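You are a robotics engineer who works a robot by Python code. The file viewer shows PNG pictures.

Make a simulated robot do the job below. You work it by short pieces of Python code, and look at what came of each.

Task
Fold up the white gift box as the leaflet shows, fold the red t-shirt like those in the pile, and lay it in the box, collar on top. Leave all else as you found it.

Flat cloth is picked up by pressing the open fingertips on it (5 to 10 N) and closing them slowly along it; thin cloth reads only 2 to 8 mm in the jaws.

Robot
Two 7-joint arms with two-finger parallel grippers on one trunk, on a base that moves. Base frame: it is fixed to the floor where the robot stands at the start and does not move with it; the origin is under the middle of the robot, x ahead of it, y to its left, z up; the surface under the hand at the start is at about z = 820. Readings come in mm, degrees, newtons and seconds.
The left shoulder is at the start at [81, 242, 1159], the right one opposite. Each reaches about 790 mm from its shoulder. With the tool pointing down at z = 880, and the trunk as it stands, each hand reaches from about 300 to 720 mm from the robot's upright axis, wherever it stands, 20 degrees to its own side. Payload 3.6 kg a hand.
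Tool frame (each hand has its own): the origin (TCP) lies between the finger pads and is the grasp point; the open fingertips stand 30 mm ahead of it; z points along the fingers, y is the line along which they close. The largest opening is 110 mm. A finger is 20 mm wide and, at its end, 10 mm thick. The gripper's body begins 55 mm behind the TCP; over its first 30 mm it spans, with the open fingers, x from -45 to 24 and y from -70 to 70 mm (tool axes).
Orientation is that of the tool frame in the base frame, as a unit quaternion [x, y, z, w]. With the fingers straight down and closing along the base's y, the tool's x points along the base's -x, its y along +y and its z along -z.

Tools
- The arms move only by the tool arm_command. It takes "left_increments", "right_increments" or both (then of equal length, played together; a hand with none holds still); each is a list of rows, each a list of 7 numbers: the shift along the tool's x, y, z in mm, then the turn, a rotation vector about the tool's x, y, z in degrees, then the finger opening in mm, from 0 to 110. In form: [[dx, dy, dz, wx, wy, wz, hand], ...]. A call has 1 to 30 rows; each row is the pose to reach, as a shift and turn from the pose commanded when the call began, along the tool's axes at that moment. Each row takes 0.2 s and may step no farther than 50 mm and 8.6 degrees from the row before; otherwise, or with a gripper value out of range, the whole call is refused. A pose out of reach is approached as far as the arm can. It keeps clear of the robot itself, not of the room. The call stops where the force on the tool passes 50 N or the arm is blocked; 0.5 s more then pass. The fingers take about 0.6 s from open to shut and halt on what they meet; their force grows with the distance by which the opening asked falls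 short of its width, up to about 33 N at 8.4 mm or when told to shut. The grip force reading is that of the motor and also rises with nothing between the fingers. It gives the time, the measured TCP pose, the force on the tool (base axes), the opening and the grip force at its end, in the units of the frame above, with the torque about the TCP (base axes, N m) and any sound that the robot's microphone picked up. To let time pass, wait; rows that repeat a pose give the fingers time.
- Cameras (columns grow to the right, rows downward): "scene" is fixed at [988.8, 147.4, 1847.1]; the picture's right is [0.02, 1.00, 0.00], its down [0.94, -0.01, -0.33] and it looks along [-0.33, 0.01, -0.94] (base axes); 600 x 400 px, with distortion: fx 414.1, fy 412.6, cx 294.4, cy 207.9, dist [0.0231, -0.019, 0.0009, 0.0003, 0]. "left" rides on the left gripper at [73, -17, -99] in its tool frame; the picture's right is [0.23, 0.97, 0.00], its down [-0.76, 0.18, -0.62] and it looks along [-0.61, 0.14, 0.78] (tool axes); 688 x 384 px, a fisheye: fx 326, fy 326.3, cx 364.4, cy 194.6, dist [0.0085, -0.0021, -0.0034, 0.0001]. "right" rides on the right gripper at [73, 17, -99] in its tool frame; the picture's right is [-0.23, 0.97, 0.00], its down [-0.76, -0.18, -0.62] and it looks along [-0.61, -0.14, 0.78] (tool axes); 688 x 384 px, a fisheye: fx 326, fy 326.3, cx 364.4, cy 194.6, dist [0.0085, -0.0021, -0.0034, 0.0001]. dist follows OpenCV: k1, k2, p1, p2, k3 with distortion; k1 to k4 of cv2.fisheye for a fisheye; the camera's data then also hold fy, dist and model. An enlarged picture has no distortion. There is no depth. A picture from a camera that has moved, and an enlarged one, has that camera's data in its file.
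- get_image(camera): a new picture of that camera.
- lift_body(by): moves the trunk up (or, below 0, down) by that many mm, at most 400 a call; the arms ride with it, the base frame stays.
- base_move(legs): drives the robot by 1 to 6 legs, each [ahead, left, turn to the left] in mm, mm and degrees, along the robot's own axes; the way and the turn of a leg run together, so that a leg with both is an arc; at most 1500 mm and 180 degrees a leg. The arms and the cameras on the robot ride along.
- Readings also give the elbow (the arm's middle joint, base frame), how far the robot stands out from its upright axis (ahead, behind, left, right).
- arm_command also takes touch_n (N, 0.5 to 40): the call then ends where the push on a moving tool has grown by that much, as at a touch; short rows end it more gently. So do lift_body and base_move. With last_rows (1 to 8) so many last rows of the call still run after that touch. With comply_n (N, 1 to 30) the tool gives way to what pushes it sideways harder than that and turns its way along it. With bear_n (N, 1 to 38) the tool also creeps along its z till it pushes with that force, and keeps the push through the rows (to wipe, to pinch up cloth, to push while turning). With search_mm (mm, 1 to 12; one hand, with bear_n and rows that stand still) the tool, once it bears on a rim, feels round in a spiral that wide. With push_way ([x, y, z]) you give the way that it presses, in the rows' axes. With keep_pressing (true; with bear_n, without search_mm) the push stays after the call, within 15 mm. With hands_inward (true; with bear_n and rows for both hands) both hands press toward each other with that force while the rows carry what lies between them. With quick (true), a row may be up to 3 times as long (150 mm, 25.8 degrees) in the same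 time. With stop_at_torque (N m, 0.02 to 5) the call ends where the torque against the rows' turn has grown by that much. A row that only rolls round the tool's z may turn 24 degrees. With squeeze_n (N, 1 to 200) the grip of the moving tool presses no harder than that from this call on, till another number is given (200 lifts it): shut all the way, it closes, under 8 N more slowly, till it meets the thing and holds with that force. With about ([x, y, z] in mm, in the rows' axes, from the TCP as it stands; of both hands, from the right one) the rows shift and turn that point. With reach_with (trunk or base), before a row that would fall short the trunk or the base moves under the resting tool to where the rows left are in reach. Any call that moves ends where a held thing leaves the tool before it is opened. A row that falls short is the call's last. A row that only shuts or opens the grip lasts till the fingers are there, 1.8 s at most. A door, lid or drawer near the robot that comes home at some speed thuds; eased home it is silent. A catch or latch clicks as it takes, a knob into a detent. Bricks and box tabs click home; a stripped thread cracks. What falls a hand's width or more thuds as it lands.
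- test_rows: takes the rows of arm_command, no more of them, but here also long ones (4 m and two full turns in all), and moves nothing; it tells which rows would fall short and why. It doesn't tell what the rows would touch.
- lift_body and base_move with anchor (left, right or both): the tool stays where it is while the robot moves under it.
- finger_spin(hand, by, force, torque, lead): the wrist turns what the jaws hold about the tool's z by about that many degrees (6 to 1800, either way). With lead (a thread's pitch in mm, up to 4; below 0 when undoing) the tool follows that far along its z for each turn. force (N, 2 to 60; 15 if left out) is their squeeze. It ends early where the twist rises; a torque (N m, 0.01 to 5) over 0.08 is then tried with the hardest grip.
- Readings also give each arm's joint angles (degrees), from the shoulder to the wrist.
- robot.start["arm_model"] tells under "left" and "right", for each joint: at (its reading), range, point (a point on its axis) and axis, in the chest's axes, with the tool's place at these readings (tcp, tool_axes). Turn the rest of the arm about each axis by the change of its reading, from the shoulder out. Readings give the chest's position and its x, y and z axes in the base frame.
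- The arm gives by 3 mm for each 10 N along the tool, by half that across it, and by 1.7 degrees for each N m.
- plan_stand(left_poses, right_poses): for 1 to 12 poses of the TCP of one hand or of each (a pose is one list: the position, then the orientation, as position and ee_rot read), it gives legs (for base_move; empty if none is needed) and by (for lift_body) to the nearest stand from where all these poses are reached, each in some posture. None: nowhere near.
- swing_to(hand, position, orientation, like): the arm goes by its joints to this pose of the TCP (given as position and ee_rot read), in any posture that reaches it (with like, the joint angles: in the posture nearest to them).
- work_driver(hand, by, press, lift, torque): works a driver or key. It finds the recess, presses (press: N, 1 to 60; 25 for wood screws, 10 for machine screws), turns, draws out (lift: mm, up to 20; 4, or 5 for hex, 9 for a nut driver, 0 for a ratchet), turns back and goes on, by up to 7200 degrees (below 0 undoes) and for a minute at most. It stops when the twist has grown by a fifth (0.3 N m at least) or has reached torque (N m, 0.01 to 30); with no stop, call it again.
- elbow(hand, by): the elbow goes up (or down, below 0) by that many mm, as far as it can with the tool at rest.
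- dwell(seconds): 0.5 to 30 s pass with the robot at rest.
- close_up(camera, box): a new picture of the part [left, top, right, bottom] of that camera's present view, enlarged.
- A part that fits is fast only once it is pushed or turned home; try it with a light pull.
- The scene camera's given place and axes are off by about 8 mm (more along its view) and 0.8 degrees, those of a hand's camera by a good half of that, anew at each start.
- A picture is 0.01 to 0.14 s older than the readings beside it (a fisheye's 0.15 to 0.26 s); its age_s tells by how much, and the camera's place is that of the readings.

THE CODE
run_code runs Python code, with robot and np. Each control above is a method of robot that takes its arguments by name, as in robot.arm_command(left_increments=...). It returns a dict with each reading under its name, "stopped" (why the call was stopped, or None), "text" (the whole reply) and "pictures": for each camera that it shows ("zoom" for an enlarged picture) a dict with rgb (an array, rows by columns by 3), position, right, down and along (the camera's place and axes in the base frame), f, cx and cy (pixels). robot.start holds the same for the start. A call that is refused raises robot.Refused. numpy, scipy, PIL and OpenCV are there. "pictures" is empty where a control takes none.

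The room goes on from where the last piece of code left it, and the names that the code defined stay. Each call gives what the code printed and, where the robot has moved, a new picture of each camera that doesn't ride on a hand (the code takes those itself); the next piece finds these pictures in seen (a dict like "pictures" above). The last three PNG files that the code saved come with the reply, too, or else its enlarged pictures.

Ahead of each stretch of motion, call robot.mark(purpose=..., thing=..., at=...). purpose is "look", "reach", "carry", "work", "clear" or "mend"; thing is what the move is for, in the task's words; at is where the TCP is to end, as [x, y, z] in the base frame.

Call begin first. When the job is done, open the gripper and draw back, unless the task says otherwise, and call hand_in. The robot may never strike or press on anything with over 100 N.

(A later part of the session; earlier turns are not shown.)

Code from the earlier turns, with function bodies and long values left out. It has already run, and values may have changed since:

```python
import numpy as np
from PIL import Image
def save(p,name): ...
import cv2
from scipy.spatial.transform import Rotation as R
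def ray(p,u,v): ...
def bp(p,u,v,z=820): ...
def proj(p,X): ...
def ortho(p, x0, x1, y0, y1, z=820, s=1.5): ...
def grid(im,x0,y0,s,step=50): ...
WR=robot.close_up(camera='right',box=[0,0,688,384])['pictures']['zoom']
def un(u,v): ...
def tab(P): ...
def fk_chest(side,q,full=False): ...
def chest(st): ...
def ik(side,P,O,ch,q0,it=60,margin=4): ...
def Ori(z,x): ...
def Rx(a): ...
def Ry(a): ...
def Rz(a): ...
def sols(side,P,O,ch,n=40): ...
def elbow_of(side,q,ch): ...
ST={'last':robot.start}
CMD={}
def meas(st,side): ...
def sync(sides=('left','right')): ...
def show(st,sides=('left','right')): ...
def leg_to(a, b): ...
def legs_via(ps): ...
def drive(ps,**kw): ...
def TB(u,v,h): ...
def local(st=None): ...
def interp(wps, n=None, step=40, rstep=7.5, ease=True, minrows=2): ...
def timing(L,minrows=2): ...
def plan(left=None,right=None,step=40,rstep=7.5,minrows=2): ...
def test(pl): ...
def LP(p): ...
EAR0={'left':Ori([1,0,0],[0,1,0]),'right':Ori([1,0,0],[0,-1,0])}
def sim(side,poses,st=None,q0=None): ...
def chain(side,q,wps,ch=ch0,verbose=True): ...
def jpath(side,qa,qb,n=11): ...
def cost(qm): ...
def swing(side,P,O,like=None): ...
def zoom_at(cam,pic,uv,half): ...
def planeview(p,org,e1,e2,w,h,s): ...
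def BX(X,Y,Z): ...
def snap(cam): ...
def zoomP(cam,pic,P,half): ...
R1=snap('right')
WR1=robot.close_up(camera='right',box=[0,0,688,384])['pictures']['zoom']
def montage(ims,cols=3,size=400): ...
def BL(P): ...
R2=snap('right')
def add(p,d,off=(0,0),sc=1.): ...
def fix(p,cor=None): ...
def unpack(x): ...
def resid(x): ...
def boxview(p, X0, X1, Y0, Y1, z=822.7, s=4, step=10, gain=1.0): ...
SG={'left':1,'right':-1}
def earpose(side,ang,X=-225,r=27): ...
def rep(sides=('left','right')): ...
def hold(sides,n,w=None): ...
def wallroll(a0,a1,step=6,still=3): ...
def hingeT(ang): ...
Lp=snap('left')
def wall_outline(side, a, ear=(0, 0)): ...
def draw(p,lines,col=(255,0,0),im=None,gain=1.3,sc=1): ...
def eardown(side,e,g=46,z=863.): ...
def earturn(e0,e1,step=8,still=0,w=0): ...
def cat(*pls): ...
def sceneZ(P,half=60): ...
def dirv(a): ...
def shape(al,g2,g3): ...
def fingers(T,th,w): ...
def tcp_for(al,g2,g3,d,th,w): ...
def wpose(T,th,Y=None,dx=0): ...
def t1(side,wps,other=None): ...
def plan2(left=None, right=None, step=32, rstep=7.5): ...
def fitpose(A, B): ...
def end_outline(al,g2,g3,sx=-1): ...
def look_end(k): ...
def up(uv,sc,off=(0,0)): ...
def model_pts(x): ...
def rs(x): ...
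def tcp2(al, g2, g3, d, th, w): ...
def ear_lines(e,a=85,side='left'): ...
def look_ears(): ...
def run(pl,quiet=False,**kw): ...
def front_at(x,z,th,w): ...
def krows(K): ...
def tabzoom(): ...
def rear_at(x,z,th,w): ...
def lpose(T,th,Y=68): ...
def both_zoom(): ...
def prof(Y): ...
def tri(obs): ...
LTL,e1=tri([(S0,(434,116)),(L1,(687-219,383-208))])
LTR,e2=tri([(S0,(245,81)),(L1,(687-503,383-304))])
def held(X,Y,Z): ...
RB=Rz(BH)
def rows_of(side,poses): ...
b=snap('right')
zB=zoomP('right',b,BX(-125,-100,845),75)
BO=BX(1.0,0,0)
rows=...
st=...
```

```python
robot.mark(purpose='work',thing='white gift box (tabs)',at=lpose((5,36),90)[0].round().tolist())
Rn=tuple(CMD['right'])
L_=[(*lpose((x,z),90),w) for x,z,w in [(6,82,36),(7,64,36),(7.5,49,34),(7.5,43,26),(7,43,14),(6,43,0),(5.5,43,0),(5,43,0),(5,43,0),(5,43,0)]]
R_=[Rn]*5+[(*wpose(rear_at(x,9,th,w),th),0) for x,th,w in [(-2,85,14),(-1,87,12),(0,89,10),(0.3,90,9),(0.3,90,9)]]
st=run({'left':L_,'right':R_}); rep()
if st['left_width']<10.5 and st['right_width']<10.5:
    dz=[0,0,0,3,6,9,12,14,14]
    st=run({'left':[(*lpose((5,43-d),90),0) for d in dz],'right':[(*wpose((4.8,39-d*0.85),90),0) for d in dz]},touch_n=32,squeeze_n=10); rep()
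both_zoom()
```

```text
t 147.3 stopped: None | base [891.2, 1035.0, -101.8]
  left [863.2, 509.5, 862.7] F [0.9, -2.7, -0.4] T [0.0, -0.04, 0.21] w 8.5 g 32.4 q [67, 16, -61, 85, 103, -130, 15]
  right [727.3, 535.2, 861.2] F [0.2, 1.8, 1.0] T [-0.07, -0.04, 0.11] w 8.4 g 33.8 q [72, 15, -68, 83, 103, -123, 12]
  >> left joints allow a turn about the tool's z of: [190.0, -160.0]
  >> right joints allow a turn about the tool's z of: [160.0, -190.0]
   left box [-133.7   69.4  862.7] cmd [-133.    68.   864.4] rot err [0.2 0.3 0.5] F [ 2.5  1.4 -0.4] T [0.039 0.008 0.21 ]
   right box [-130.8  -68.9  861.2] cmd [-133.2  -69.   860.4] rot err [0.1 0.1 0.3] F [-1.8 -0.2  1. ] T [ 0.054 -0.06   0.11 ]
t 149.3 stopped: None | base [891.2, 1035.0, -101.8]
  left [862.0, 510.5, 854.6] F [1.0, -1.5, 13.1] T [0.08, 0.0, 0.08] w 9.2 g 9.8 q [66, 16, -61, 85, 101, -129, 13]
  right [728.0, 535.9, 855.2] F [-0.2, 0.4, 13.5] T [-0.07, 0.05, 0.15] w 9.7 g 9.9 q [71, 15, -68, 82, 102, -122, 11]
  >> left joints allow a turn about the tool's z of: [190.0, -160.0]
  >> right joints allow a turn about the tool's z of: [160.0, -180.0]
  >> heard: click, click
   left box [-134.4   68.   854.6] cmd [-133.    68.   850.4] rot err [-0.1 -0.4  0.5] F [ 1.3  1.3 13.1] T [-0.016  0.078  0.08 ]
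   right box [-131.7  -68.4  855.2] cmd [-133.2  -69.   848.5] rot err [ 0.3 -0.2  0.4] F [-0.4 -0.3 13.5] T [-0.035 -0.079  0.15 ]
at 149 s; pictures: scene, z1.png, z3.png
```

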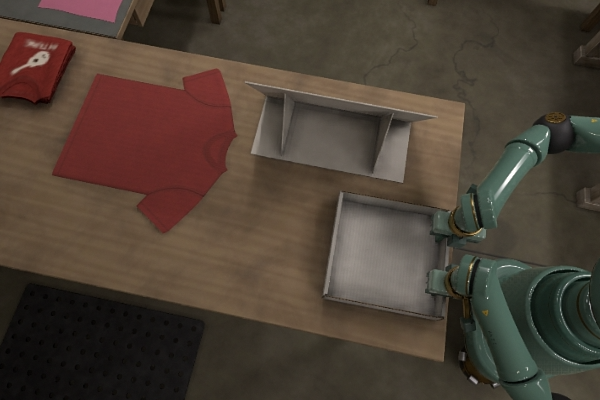

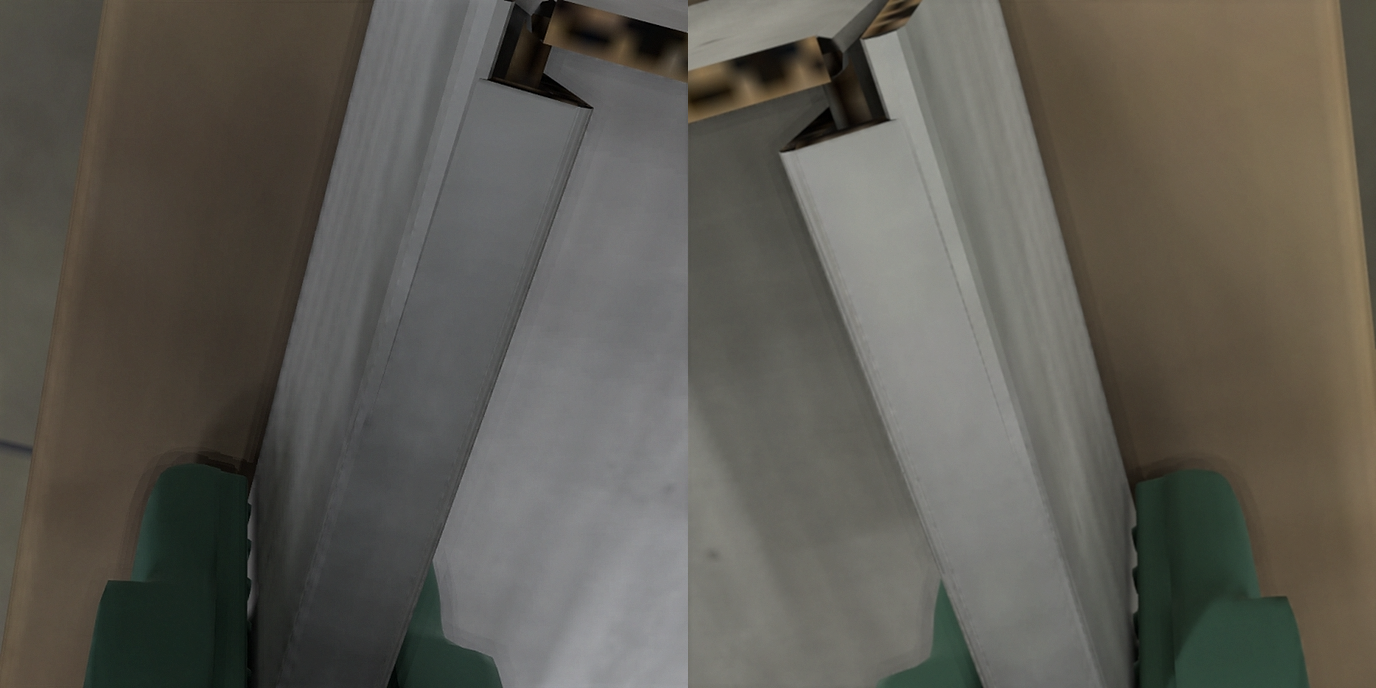

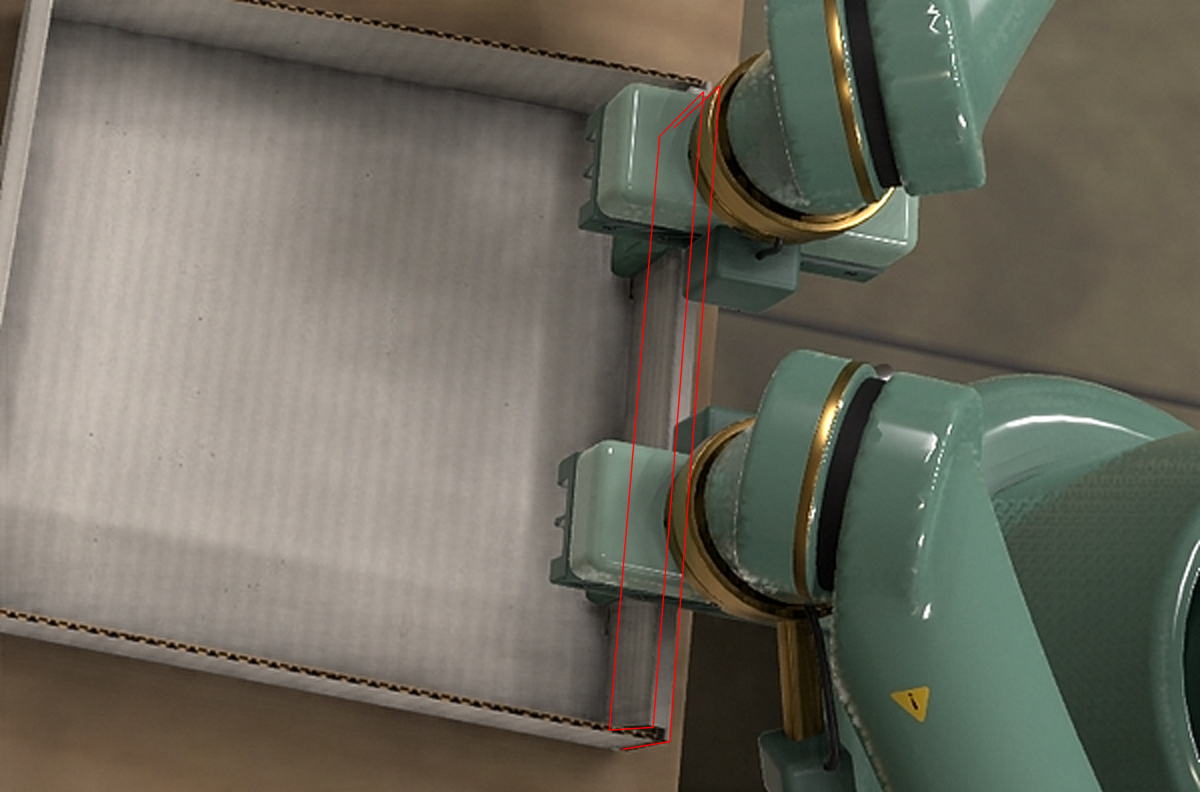

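```python
def sz(b):
    z=robot.close_up(camera='scene',box=b)['pictures']['zoom']; z['cam']='scene'; z['pose']=None; return z
zf=sz([0,0,240,110]); Image.fromarray(draw(zf,[],gain=1.8,sc=2)).save('z1.png')
ZS=sz([40,60,250,240]); ZP=sz([0,22,110,110]); Image.fromarray(draw(ZP,[],gain=1.8,sc=2)).save('z2.png')
S3=snap('scene'); q=fix(S3)
a=bp(q,464,103,820); b_=bp(q,443,360,820); c_=bp(q,0,266,820); print(a,b_,c_,np.degrees(np.arctan2(*(b_-a)[1::-1])),np.degrees(np.arctan2(*(b_-c_)[1::-1]))-90)
TH=-12.0; TO=np.array([a[0],a[1],0.]); RT=Rz(TH)
def TX(u,v,z): return TO+RT@np.array([u,v,0.])+[0,0,z]
def TL(P): return RT.T@(np.array(P,float)-TO)
def tview(p,u0,u1,v0,v1,z=821.5,s=1.5,step=50,gain=1.5):
    # up = +u (away from the front), left = +v
    im=planeview(fix(p),TX(u1,v1,z),-RT[:,1],-RT[:,0],v1-v0,u1-u0,s); im=np.clip(im*gain,0,255).astype(np.uint8); ov=im.copy()
    if step:
        for X in np.arange(np.ceil(u0/step)*step,u1,step):
            v=int(round((u1-X)*s)); cv2.line(ov,(0,v),(im.shape[1],v),(0,255,255),1)
            for I in (im,ov): cv2.putText(I,str(int(X)),(0,v-2),0,0.4,(255,255,0),1)
        for Y in np.arange(np.ceil(v0/step)*step,v1,step):
            u=int(round((v1-Y)*s)); cv2.line(ov,(u,0),(u,im.shape[0]),(0,255,255),1)
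            for I in (im,ov): cv2.putText(I,str(int(Y)),(u+1,12),0,0.4,(255,255,0),1)
    return cv2.addWeighted(im,0.8,ov,0.2,0)
Image.fromarray(tview(ZS,-20,600,-1150,-520,s=1.8)).save('z3.png')
print('leaflet',TL(LTL).round(),TL(LTR).round(),'box',TL(BO).round())
```

```text
[320.94714072 654.47676918 820.        ] [1013.35434196  504.07412225  820.        ] [ 783.14512027 -560.83699929  820.        ] -12.255239672630205 -12.198318547970445
leaflet [ 239. -149. 1083.] [ 237. -560. 1085.] box [ 491. -163.    0.]
at 149 s; pictures: z1.png, z2.png, z3.png
```

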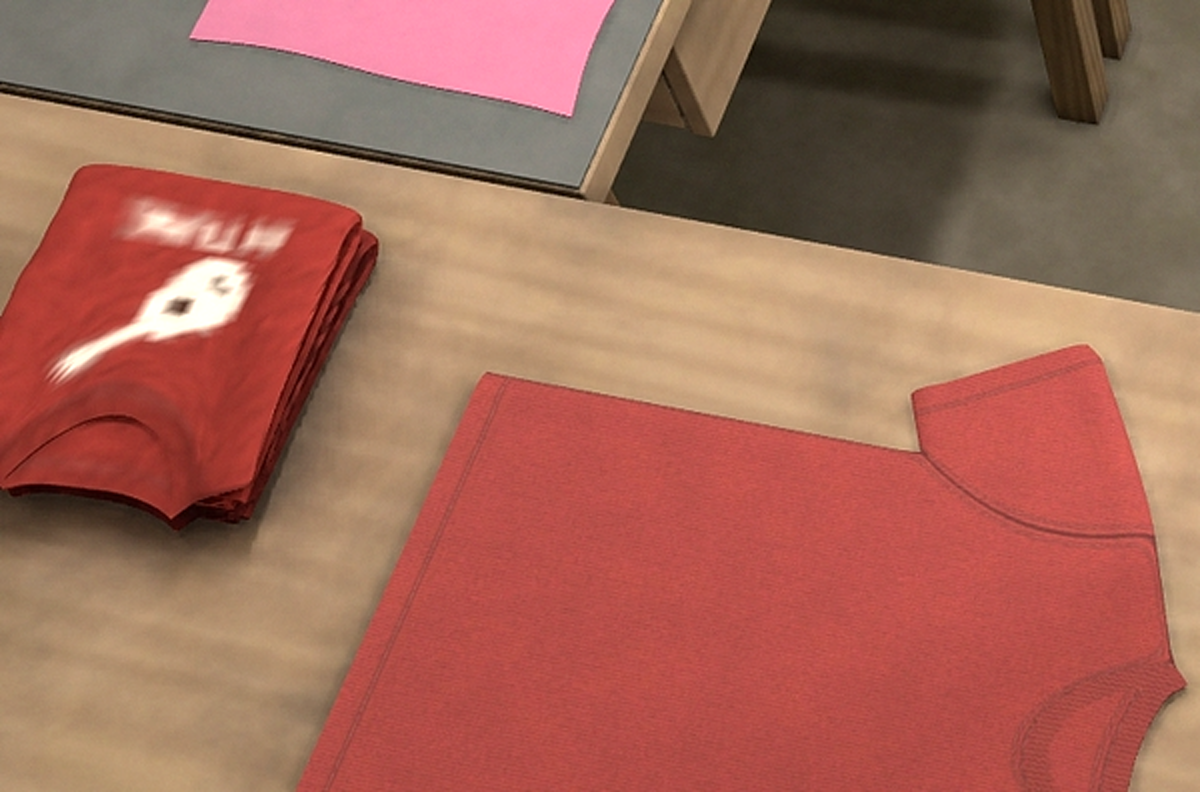

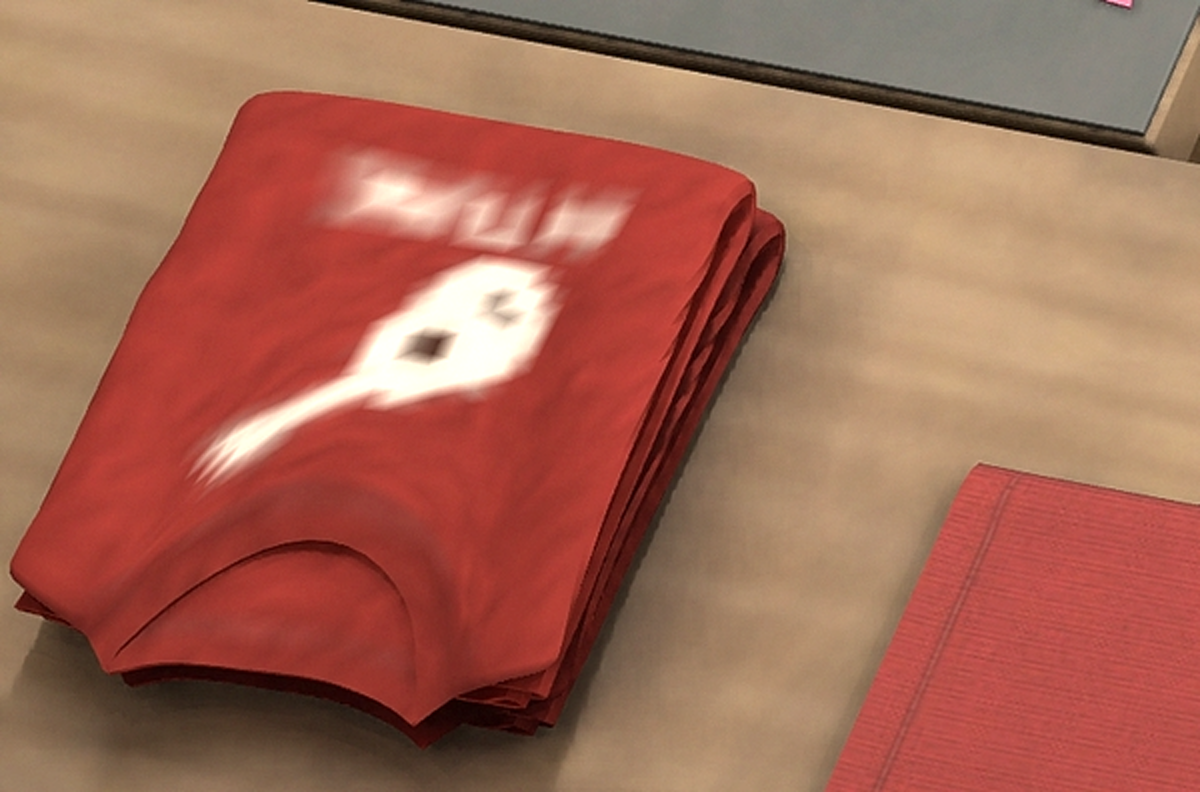

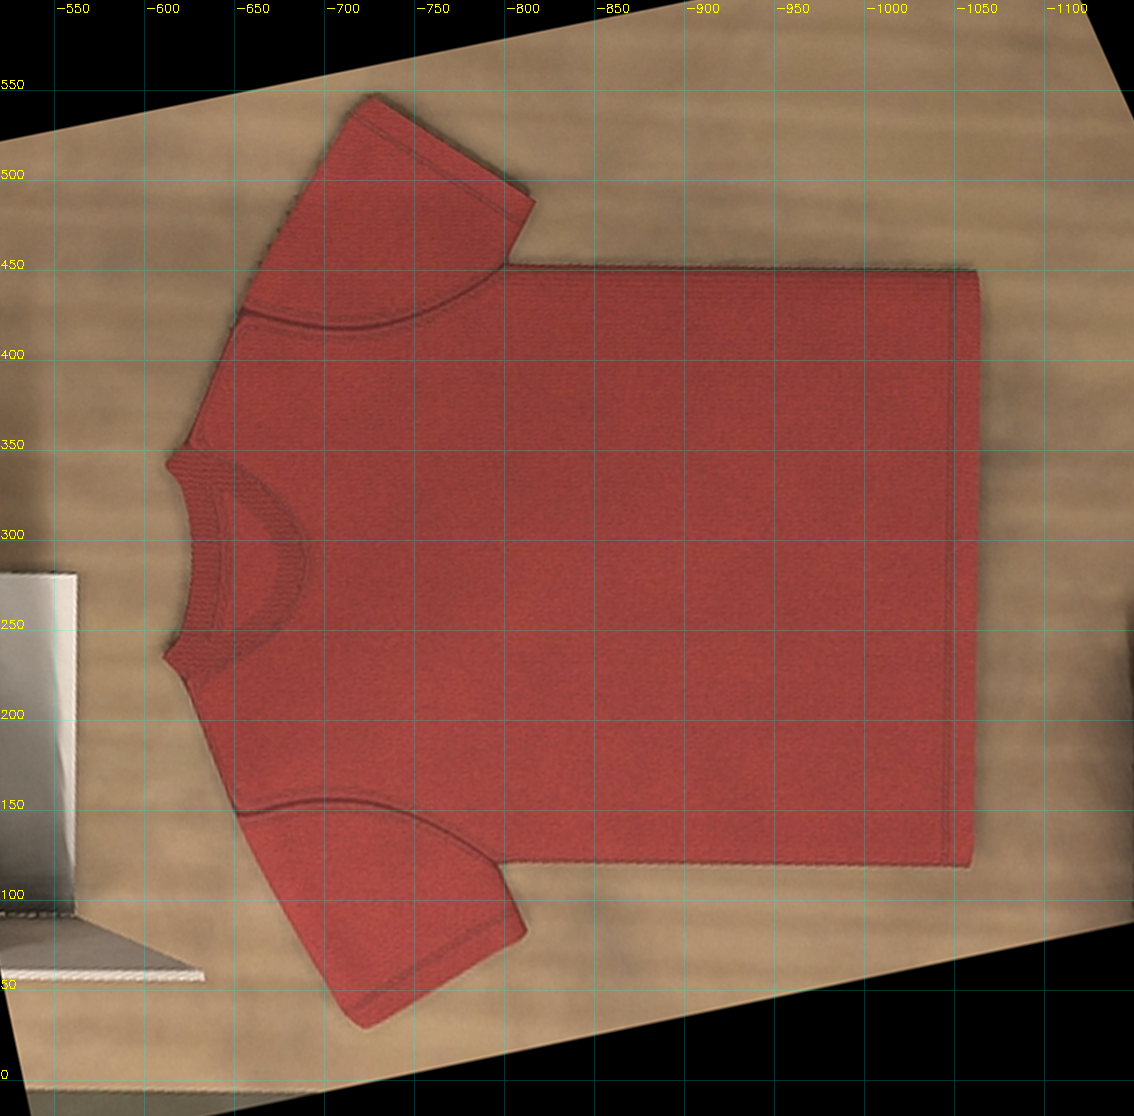

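```python
WR1['cam']='right'; WR1['pose']=R1['pose']
TH=-12.22; RT=Rz(TH)
ims=[tview(p,500,2300,-1700,900,z=0,s=0.25,step=200,gain=2.2) for p in (WR1,Lp,R2,S3)]
montage(ims,2,650).save('z1.png')
q=fix(zf)
for nm,uv,z in [('side corner',(608,200),820),('side edge',(690,0),820),('side leg',(712,135),0),('stool',(1098,122),0)]: print(nm,TL(bp(q,*up(uv,2),z)).round())
WR['cam']='right'; WR['pose']=meas(robot.start,'right')
print('table far right corner',TL(bp(fix(WR),*un(1316-688,284),820)).round())
q=fix(ZP)
for z in (820,860,880):
    print(z,[TL(bp(q,*up(uv,2),z))[:2].round().tolist() for uv in [(245,95),(757,185),(560,665),(10,572),(107,672),(417,724)]])
print('bottom',[TL(bp(q,*up(uv,2),822))[:2].round().tolist() for uv in [(785,235),(553,726),(422,748)]])
```

```text
side corner [  -10. -1031.   820.]
side edge [ -168. -1032.   820.]
side leg [ -739. -1495.     0.]
stool [ -846. -1085.     0.]
table far right corner [  705. -1674.   820.]
820 [[33.0, -1351.0], [32.0, -1169.0], [222.0, -1161.0], [226.0, -1346.0], [254.0, -1299.0], [252.0, -1196.0]]
860 [[61.0, -1312.0], [61.0, -1137.0], [243.0, -1129.0], [247.0, -1307.0], [274.0, -1262.0], [272.0, -1163.0]]
880 [[76.0, -1293.0], [75.0, -1121.0], [254.0, -1113.0], [257.0, -1287.0], [284.0, -1244.0], [282.0, -1146.0]]
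bottom [[51.0, -1151.0], [245.0, -1152.0], [261.0, -1189.0]]
at 149 s; pictures: z1.png
```

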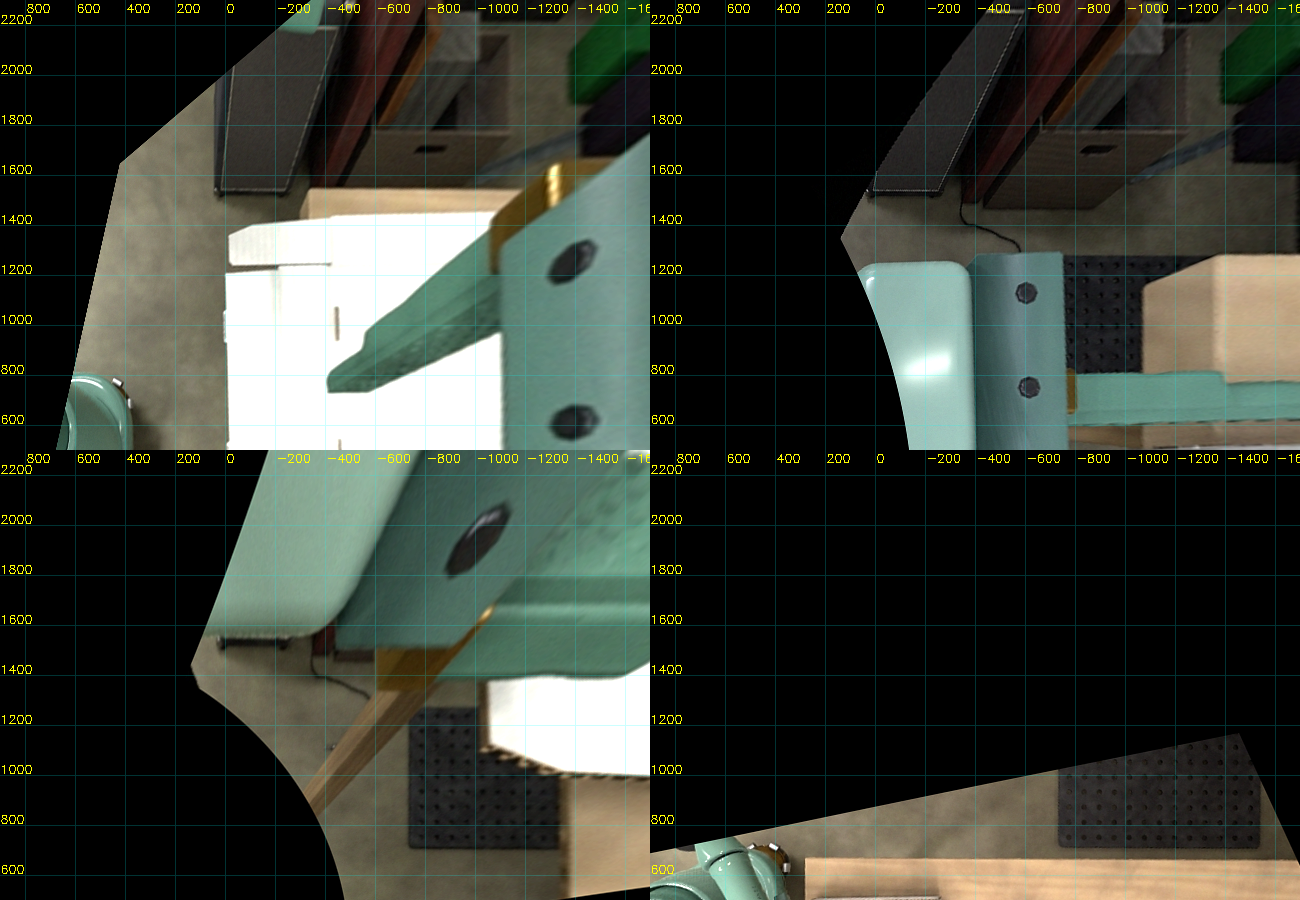

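```python
robot.mark(purpose='carry',thing='white gift box',at=BX(-108,116,856).round().tolist())
pl_={}
for s in SG:
    P,O=meas(ST['last'],s); Pl=BL(P); O=CMD[s][1]
    seq=[(0,0,0.5,0),(1,2,5,0),(7,13,7,0),(16,30,7,0),(23,44,6,0),(25,48,2,0),(25,48,1.5,30),(25,48,2,30)]
    pl_[s]=[(BX(Pl[0]+a,Pl[1]+b,Pl[2]+c),O,w) for a,b,c,w in seq]
st=run(pl_); rep()
robot.mark(purpose='clear',thing='white gift box',at=BX(-190,150,935).round().tolist())
wl=[(CMD['left'][0]+[0,0,62],CMD['left'][1],34),(BX(-200,160,935),CMD['left'][1],46)]
wr=[(CMD['right'][0]+[0,0,62],CMD['right'][1],34),(BX(-200,-150,935),CMD['right'][1],46)]
st=run(plan2(wl,wr),squeeze_n=200); rep()
z=sceneZ(BX(25,48,840),75); Image.fromarray(draw(z,[],sc=2)).save('z2.png'); ZBOX=z
```

```text
t 151.3 stopped: None | base [891.2, 1035.0, -101.8]
  left [904.5, 476.2, 855.0] F [-0.7, 0.0, 0.2] T [-0.01, 0.03, -0.01] w 30.5 g 0.0 q [66, 20, -58, 82, 101, -128, 5]
  right [768.9, 499.7, 856.9] F [-0.2, -0.1, -0.4] T [-0.01, 0.0, -0.01] w 30.2 g 0.3 q [74, 4, -68, 67, 99, -119, 7]
  >> left joints allow a turn about the tool's z of: [180.0, -170.0]
  >> right joints allow a turn about the tool's z of: [170.0, -180.0]
   left box [-109.6  116.6  855. ] cmd [-109.4  116.   856.6] rot err [0.2 0.1 0. ] F [ 0.1 -0.7  0.2] T [-0.027 -0.016 -0.01 ]
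   right box [-104.7  -20.9  856.9] cmd [-106.7  -20.4  857.2] rot err [-0.1  0.1 -0.2] F [ 0.1 -0.2 -0.4] T [ 0.002 -0.01  -0.01 ]
t 153.6 stopped: None | base [891.3, 1035.0, -101.8]
  left [965.0, 556.0, 933.4] F [0.3, 0.5, -0.2] T [0.0, -0.01, -0.04] w 45.9 g 0.1 q [73, 39, -63, 113, 124, -135, 27]
  right [661.0, 618.4, 936.3] F [-0.3, 0.9, 0.0] T [-0.05, -0.03, 0.0] w 45.5 g 0.0 q [79, 35, -70, 110, 123, -129, 28]
  >> left joints allow a turn about the tool's z of: [210.0, -160.0]
  >> right joints allow a turn about the tool's z of: [190.0, -220.0]
   left box [-200.1  159.4  933.4] cmd [-200.  160.  935.] rot err [ 0.3 -0.2 -0.1] F [-0.6  0.2 -0.2] T [ 0.01   0.002 -0.04 ]
   right box [-198.6 -150.9  936.3] cmd [-200. -150.  935.] rot err [ 0.3  0.5 -0.4] F [-0.8 -0.5  0. ] T [ 0.04  -0.043  0.   ]
at 154 s; pictures: scene, z2.png
```

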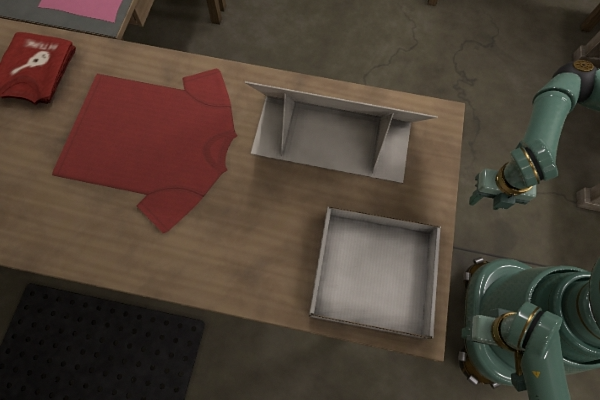

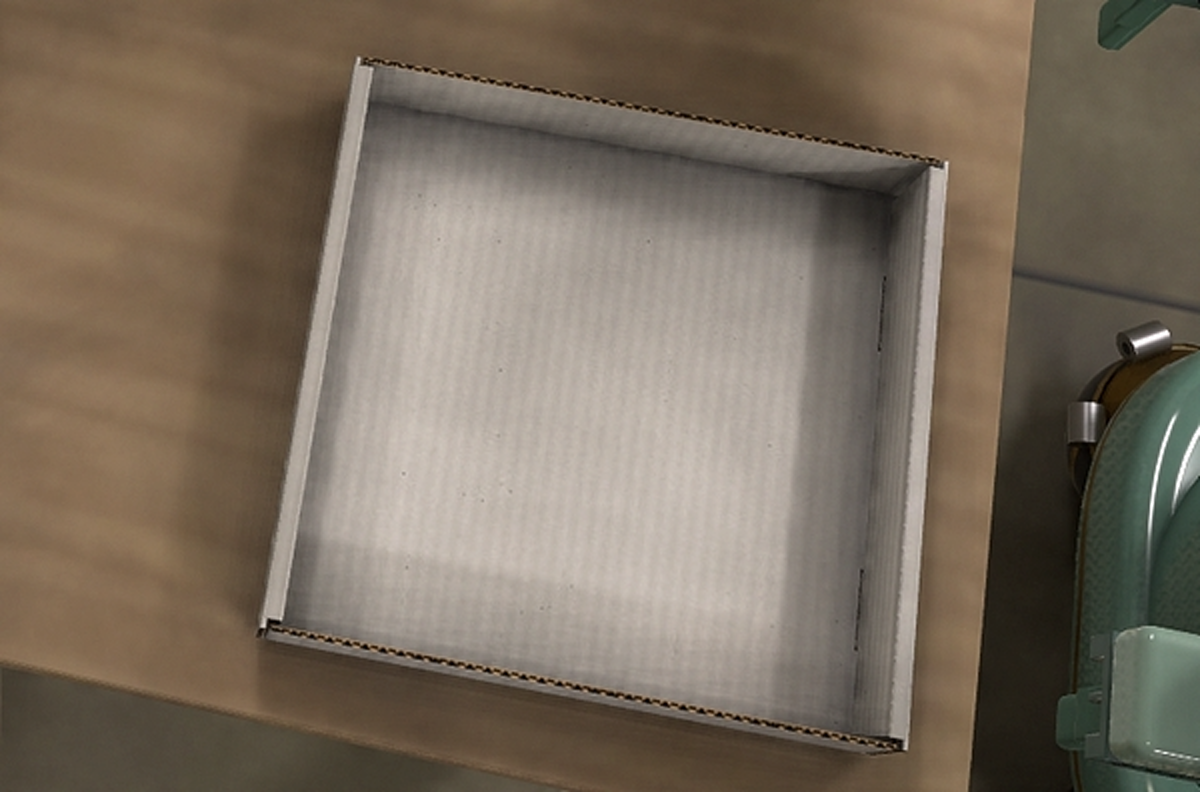

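```python
def TP(u,v,h): P=TX(u,v,0); return (P[0],P[1],h+TH)
print(TL(local()[0]),ST['last']['stands out'])
ps=[TP(790,400,-112),TP(1000,190,-148),TP(1030,-120,-176),TP(1000,-500,-180),TP(1000,-890,-180)]
robot.mark(purpose='reach',thing='red t-shirt',at=TX(510,-740,900).round().tolist())
st=drive(ps); print(TL(local()[0]),st['stands out'])
Image.fromarray(np.vstack([snap('left')['rgb'],snap('right')['rgb']])).save('l.png')
```

```text
[476.88602598 492.62565048   0.        ] [516.0, 305.0, 489.0, 468.0]
[[32.6, 327.0, -22.42], [26.3, 300.8, -36.0], [67.9, 307.1, -28.0], [43.3, 378.8, -4.0], [5.5586898311382265e-15, 389.99999999999983, 0.0]]
t 165.0 stopped: stopped in leg 5: the robot was blocked (no touch is felt); the commanded pose is now the measured one | base [1102.4, -317.8, 179.9]
  left [688.5, -480.0, 952.7] F [0.7, -0.9, 0.1] T [-0.01, 0.01, 0.01] w 45.9 g 0.0 q [69, 51, -59, 132, 122, -131, 25]
  right [697.0, -186.5, 952.9] F [1.0, -0.1, 0.0] T [-0.05, -0.02, -0.04] w 45.5 g 0.0 q [84, 30, -75, 125, 126, -130, 45]
  >> stops so far: 1
  >> stopped in leg 5: the robot was blocked (no touch is felt); the commanded pose is now the measured one
[ 969.54465555 -784.84001431    0.        ] [468.0, 287.0, 499.0, 481.0]
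at 165 s; pictures: scene, l.png
```

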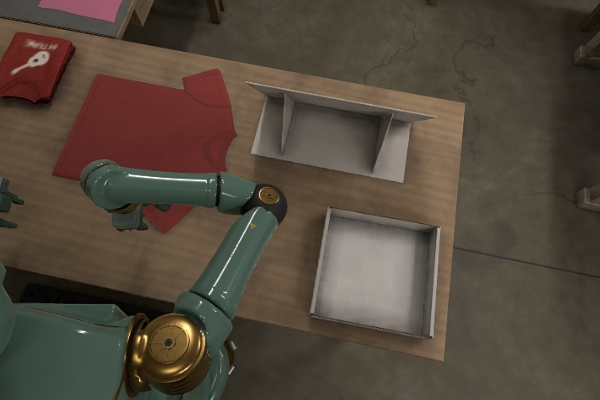

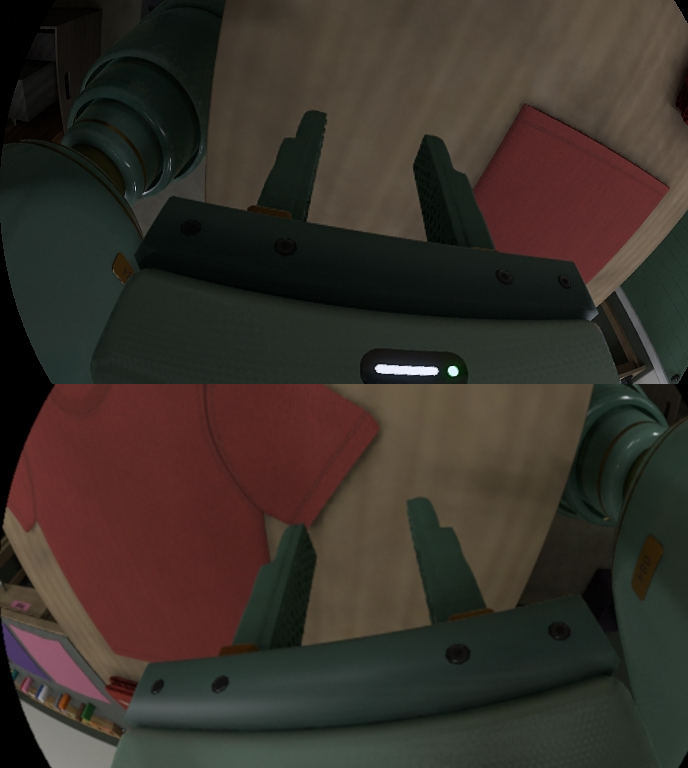

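```python
print(st['text'])
def wide(cam):
    p=snap(cam); z=robot.close_up(camera=cam,box=[0,0,688,384])['pictures']['zoom']; z['cam']=cam; z['pose']=p['pose']; return z
WLb=wide('left'); WRb=wide('right')
Image.fromarray(np.hstack([draw(WLb,[],gain=2.6),draw(WRb,[],gain=2.2)])).save('z1.png')
z=sz([0,250,300,400]); Image.fromarray(draw(z,[],gain=2.4,sc=2)).save('z2.png')
Image.fromarray(tview(Lp,900,1900,-1500,100,z=0,s=0.75,step=100,gain=3.2)).save('z3.png')
```

```text
t: 165.0
left_position: [688.5, -480.0, 952.7]
left_ee_rot: [-0.662, 0.749, 0.02, -0.03]
left_contact_force: [0.7, -0.9, 0.1]
left_wrist_torque: [-0.01, 0.01, 0.01]
left_width: 45.9
left_grasp_force: 0.0
left_joint angles: [69.1, 50.7, -59.4, 132.5, 122.0, -130.8, 24.7]
left_elbow: [824.6, -783.1, 1058.2]
right_position: [697.0, -186.5, 952.9]
right_ee_rot: [0.686, 0.727, -0.029, -0.008]
right_contact_force: [1.0, -0.1, 0.0]
right_wrist_torque: [-0.05, -0.02, -0.04]
right_width: 45.5
right_grasp_force: 0.0
right_joint angles: [84.3, 30.1, -75.3, 125.2, 125.6, -130.4, 45.1]
right_elbow: [748.8, 59.2, 1085.8]
trunk travel left (down, up): [-273.0, 490.0]
robot x, y, heading: [1102.4, -317.8, 179.9]
stands out: [468.0, 287.0, 499.0, 481.0]
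chest position: [1015.4, -274.0, 1164.8]
chest axes: [[-0.981, -0.0018, -0.1941], [-0.0057, -0.9993, 0.038], [-0.1941, 0.0384, 0.9802]]
stops so far: 1
stopped in leg 5: the robot was blocked (no touch is felt); the commanded pose is now the measured one
at 165 s; pictures: z1.png, z2.png, z3.png
```

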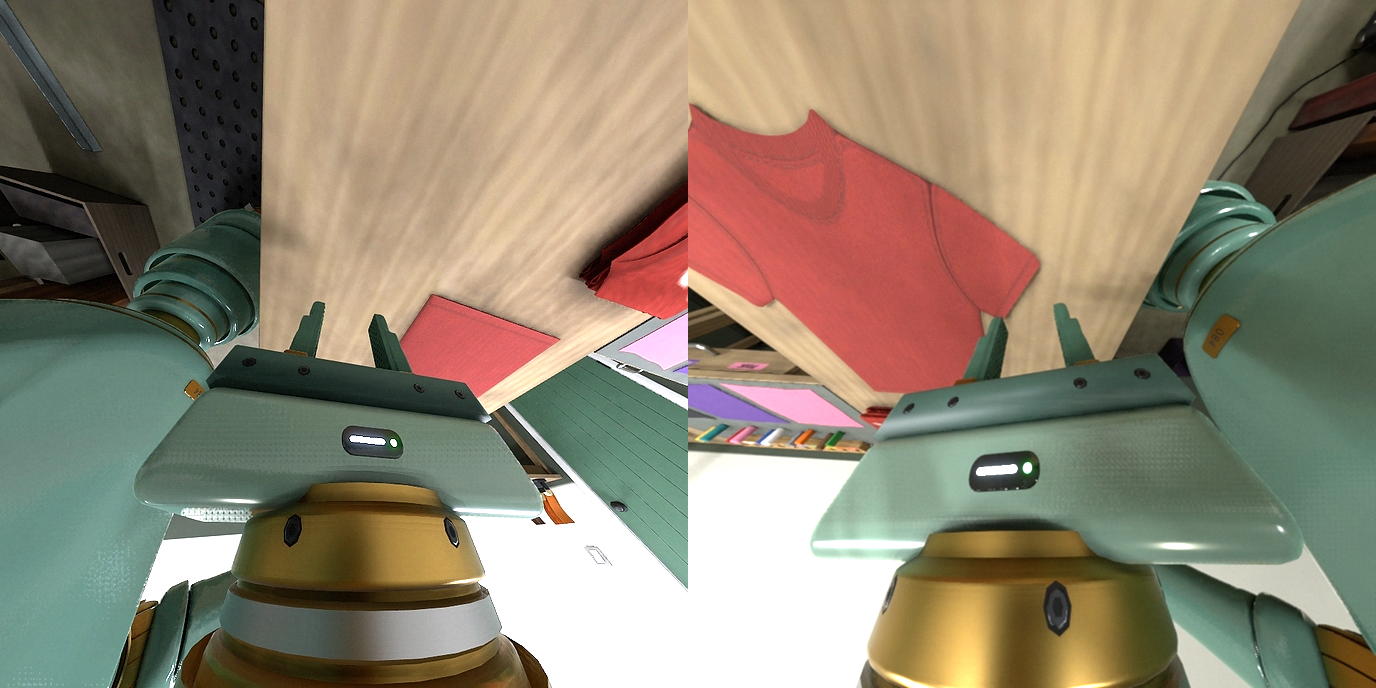

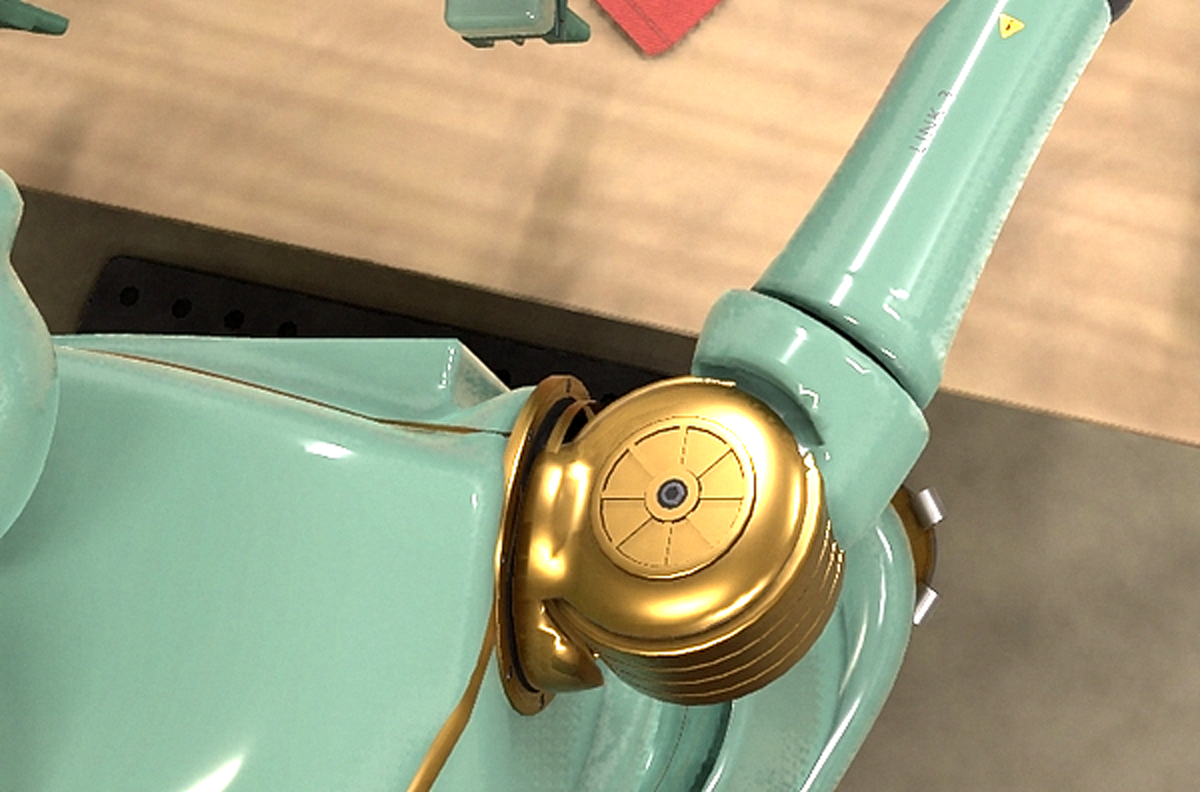

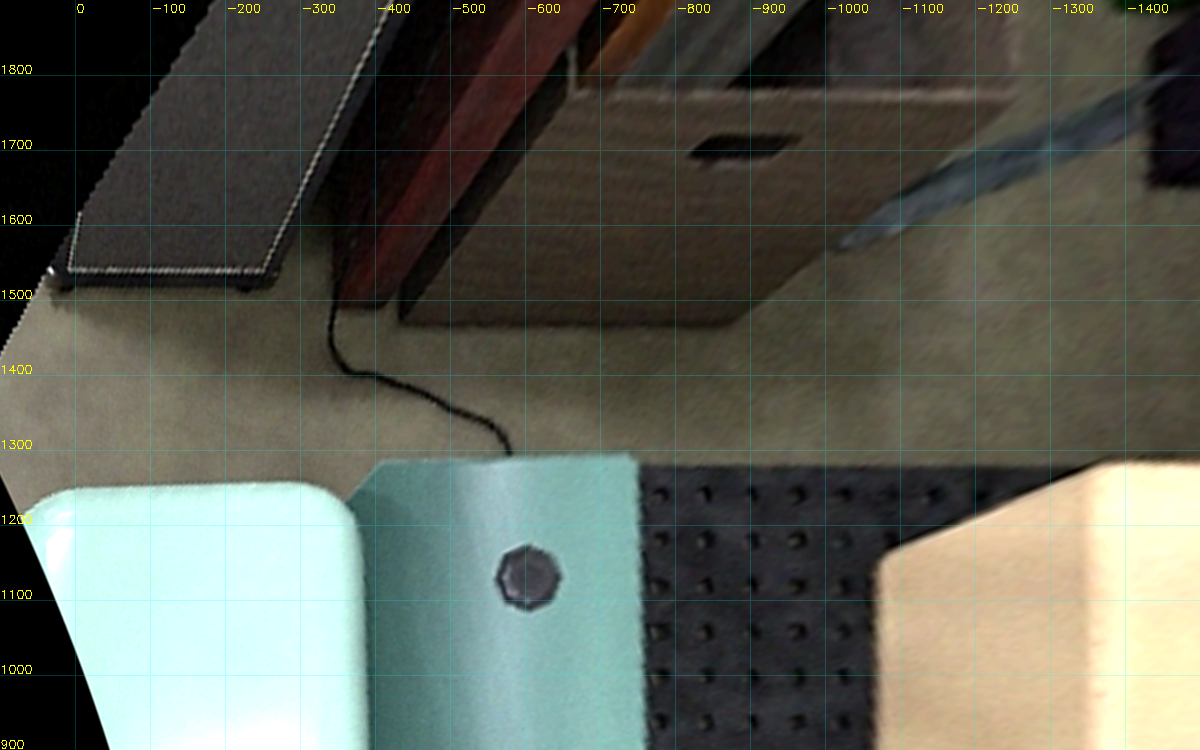

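```python
Image.fromarray(np.hstack([tview(p,600,1300,-1650,-600,z=0,s=0.6,step=100,gain=3) for p in (S3,snap('scene'))])).save('z1.png')
RF=RT@Rz(180)   # facing the table from its far side
def OF(side,lean=0,yaw=0):
    # tool down, jaws along u, camera outward; lean>0: top away from the robot
    return RF@Rz(yaw)@Ry(90+lean)@EAR0[side]
def repT(sides=('left','right')):
    st=ST['last']
    for s in sides:
        P,O=meas(st,s); e=np.degrees(R.from_matrix(RT.T@O@CMD[s][1].T@RT).as_rotvec())
        print('  ',s,'table',TL(P).round(1),'cmd',TL(CMD[s][0]).round(1),'rot err',e.round(1),'F',(RT.T@np.array(st.get(s+'_mean force',st[s+'_contact_force']))).round(1),'w',st[s+'_width'],'g',st[s+'_grasp_force'],'elbow',TL(st[s+'_elbow']).round())
repT()
print(t1('right',[(TX(514,-735,880),OF('right'),34),(TX(514,-735,848),OF('right'),34)],[(TX(427,-1043,880),OF('left'),34),(TX(427,-1043,848),OF('left'),34)]))
for back in (150,180):
    d=np.array([back*0.978,back*0.21,0])
    for lean in (0,20,35):
        D=356
        print(back,lean,t1('right',[(TX(514,-735,870),OF('right'),0),(TX(*(np.array([497+D,-735,870])-d)),OF('right',lean),0)],[(TX(427,-1043,870),OF('left'),0),(TX(*(np.array([410+D,-1043,865])-d)),OF('left',lean),0)]))
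```

```text
left table [  599.4 -1031.    952.7] cmd [  599.4 -1031.    952.7] rot err [-0.  0. -0.] F [ 0.9 -0.7  0.1] w 45.9 g 0.0 elbow [  797. -1298.  1058.]
   right table [ 545.5 -742.3  952.9] cmd [ 545.5 -742.3  952.9] rot err [-0.  0.  0.] F [1.  0.1 0. ] w 45.5 g 0.0 elbow [ 544. -491. 1086.]
every row is in reach
150 0 right hand would fall short: row 2 (row 2: the arm would meet the robot's body; short by 18.0 mm and 0.0 degrees; the last pose is in reach with the t
150 20 every row is in reach
150 35 every row is in reach
180 0 every row is in reach
180 20 every row is in reach
180 35 every row is in reach
at 165 s; pictures: scene, z1.png
```

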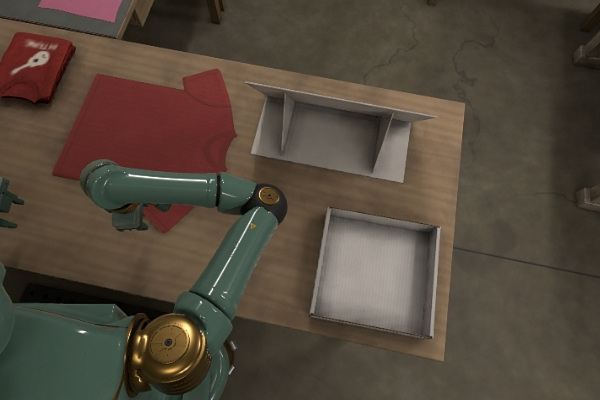

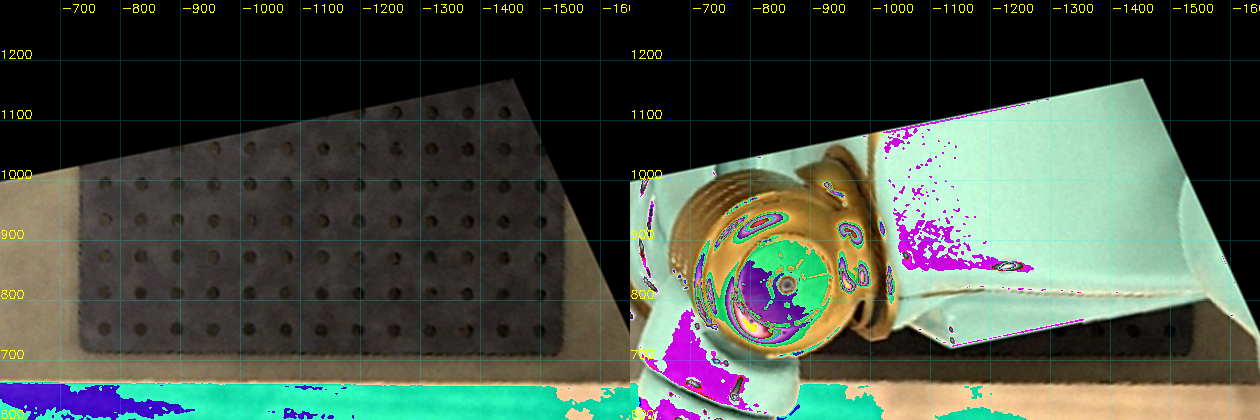

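```python
robot.mark(purpose='reach',thing='red t-shirt (near sleeve and hem corner)',at=TX(514,-735,851).round().tolist())
pl=plan(left=[(TX(470,-1041,895),OF('left'),36),(TX(427,-1043,866),OF('left'),36)],right=[(TX(522,-737,895),OF('right'),36),(TX(514,-735,866),OF('right'),36)],step=30)
st=run(pl,quiet=True); print(st['stopped']); repT()
def handview(side,u,v,h=70,z=821.5,s=4,gain=1.5):
    p=snap(side); return tview(p,u-h,u+h,v-h,v+h,z=z,s=s,step=10,gain=gain)
Image.fromarray(np.hstack([handview('right',514,-735),handview('left',427,-1043,gain=2.0)])).save('z1.png')
Image.fromarray(np.vstack([snap('left')['rgb'],snap('right')['rgb']])).save('l.png')
```

```text
None
   left table [  428.1 -1046.3   867.4] cmd [  427. -1043.   866.] rot err [ 0.4 -0.3  0.2] F [ 0.2 -0.1 -0.1] w 35.9 g 0.1 elbow [  715. -1193.  1004.]
   right table [ 515.  -738.5  867.3] cmd [ 514. -735.  866.] rot err [ 0.2 -0.3  0. ] F [0.2 1.5 0.6] w 35.8 g 0.1 elbow [ 565. -487. 1027.]
at 167 s; pictures: scene, z1.png, l.png
```

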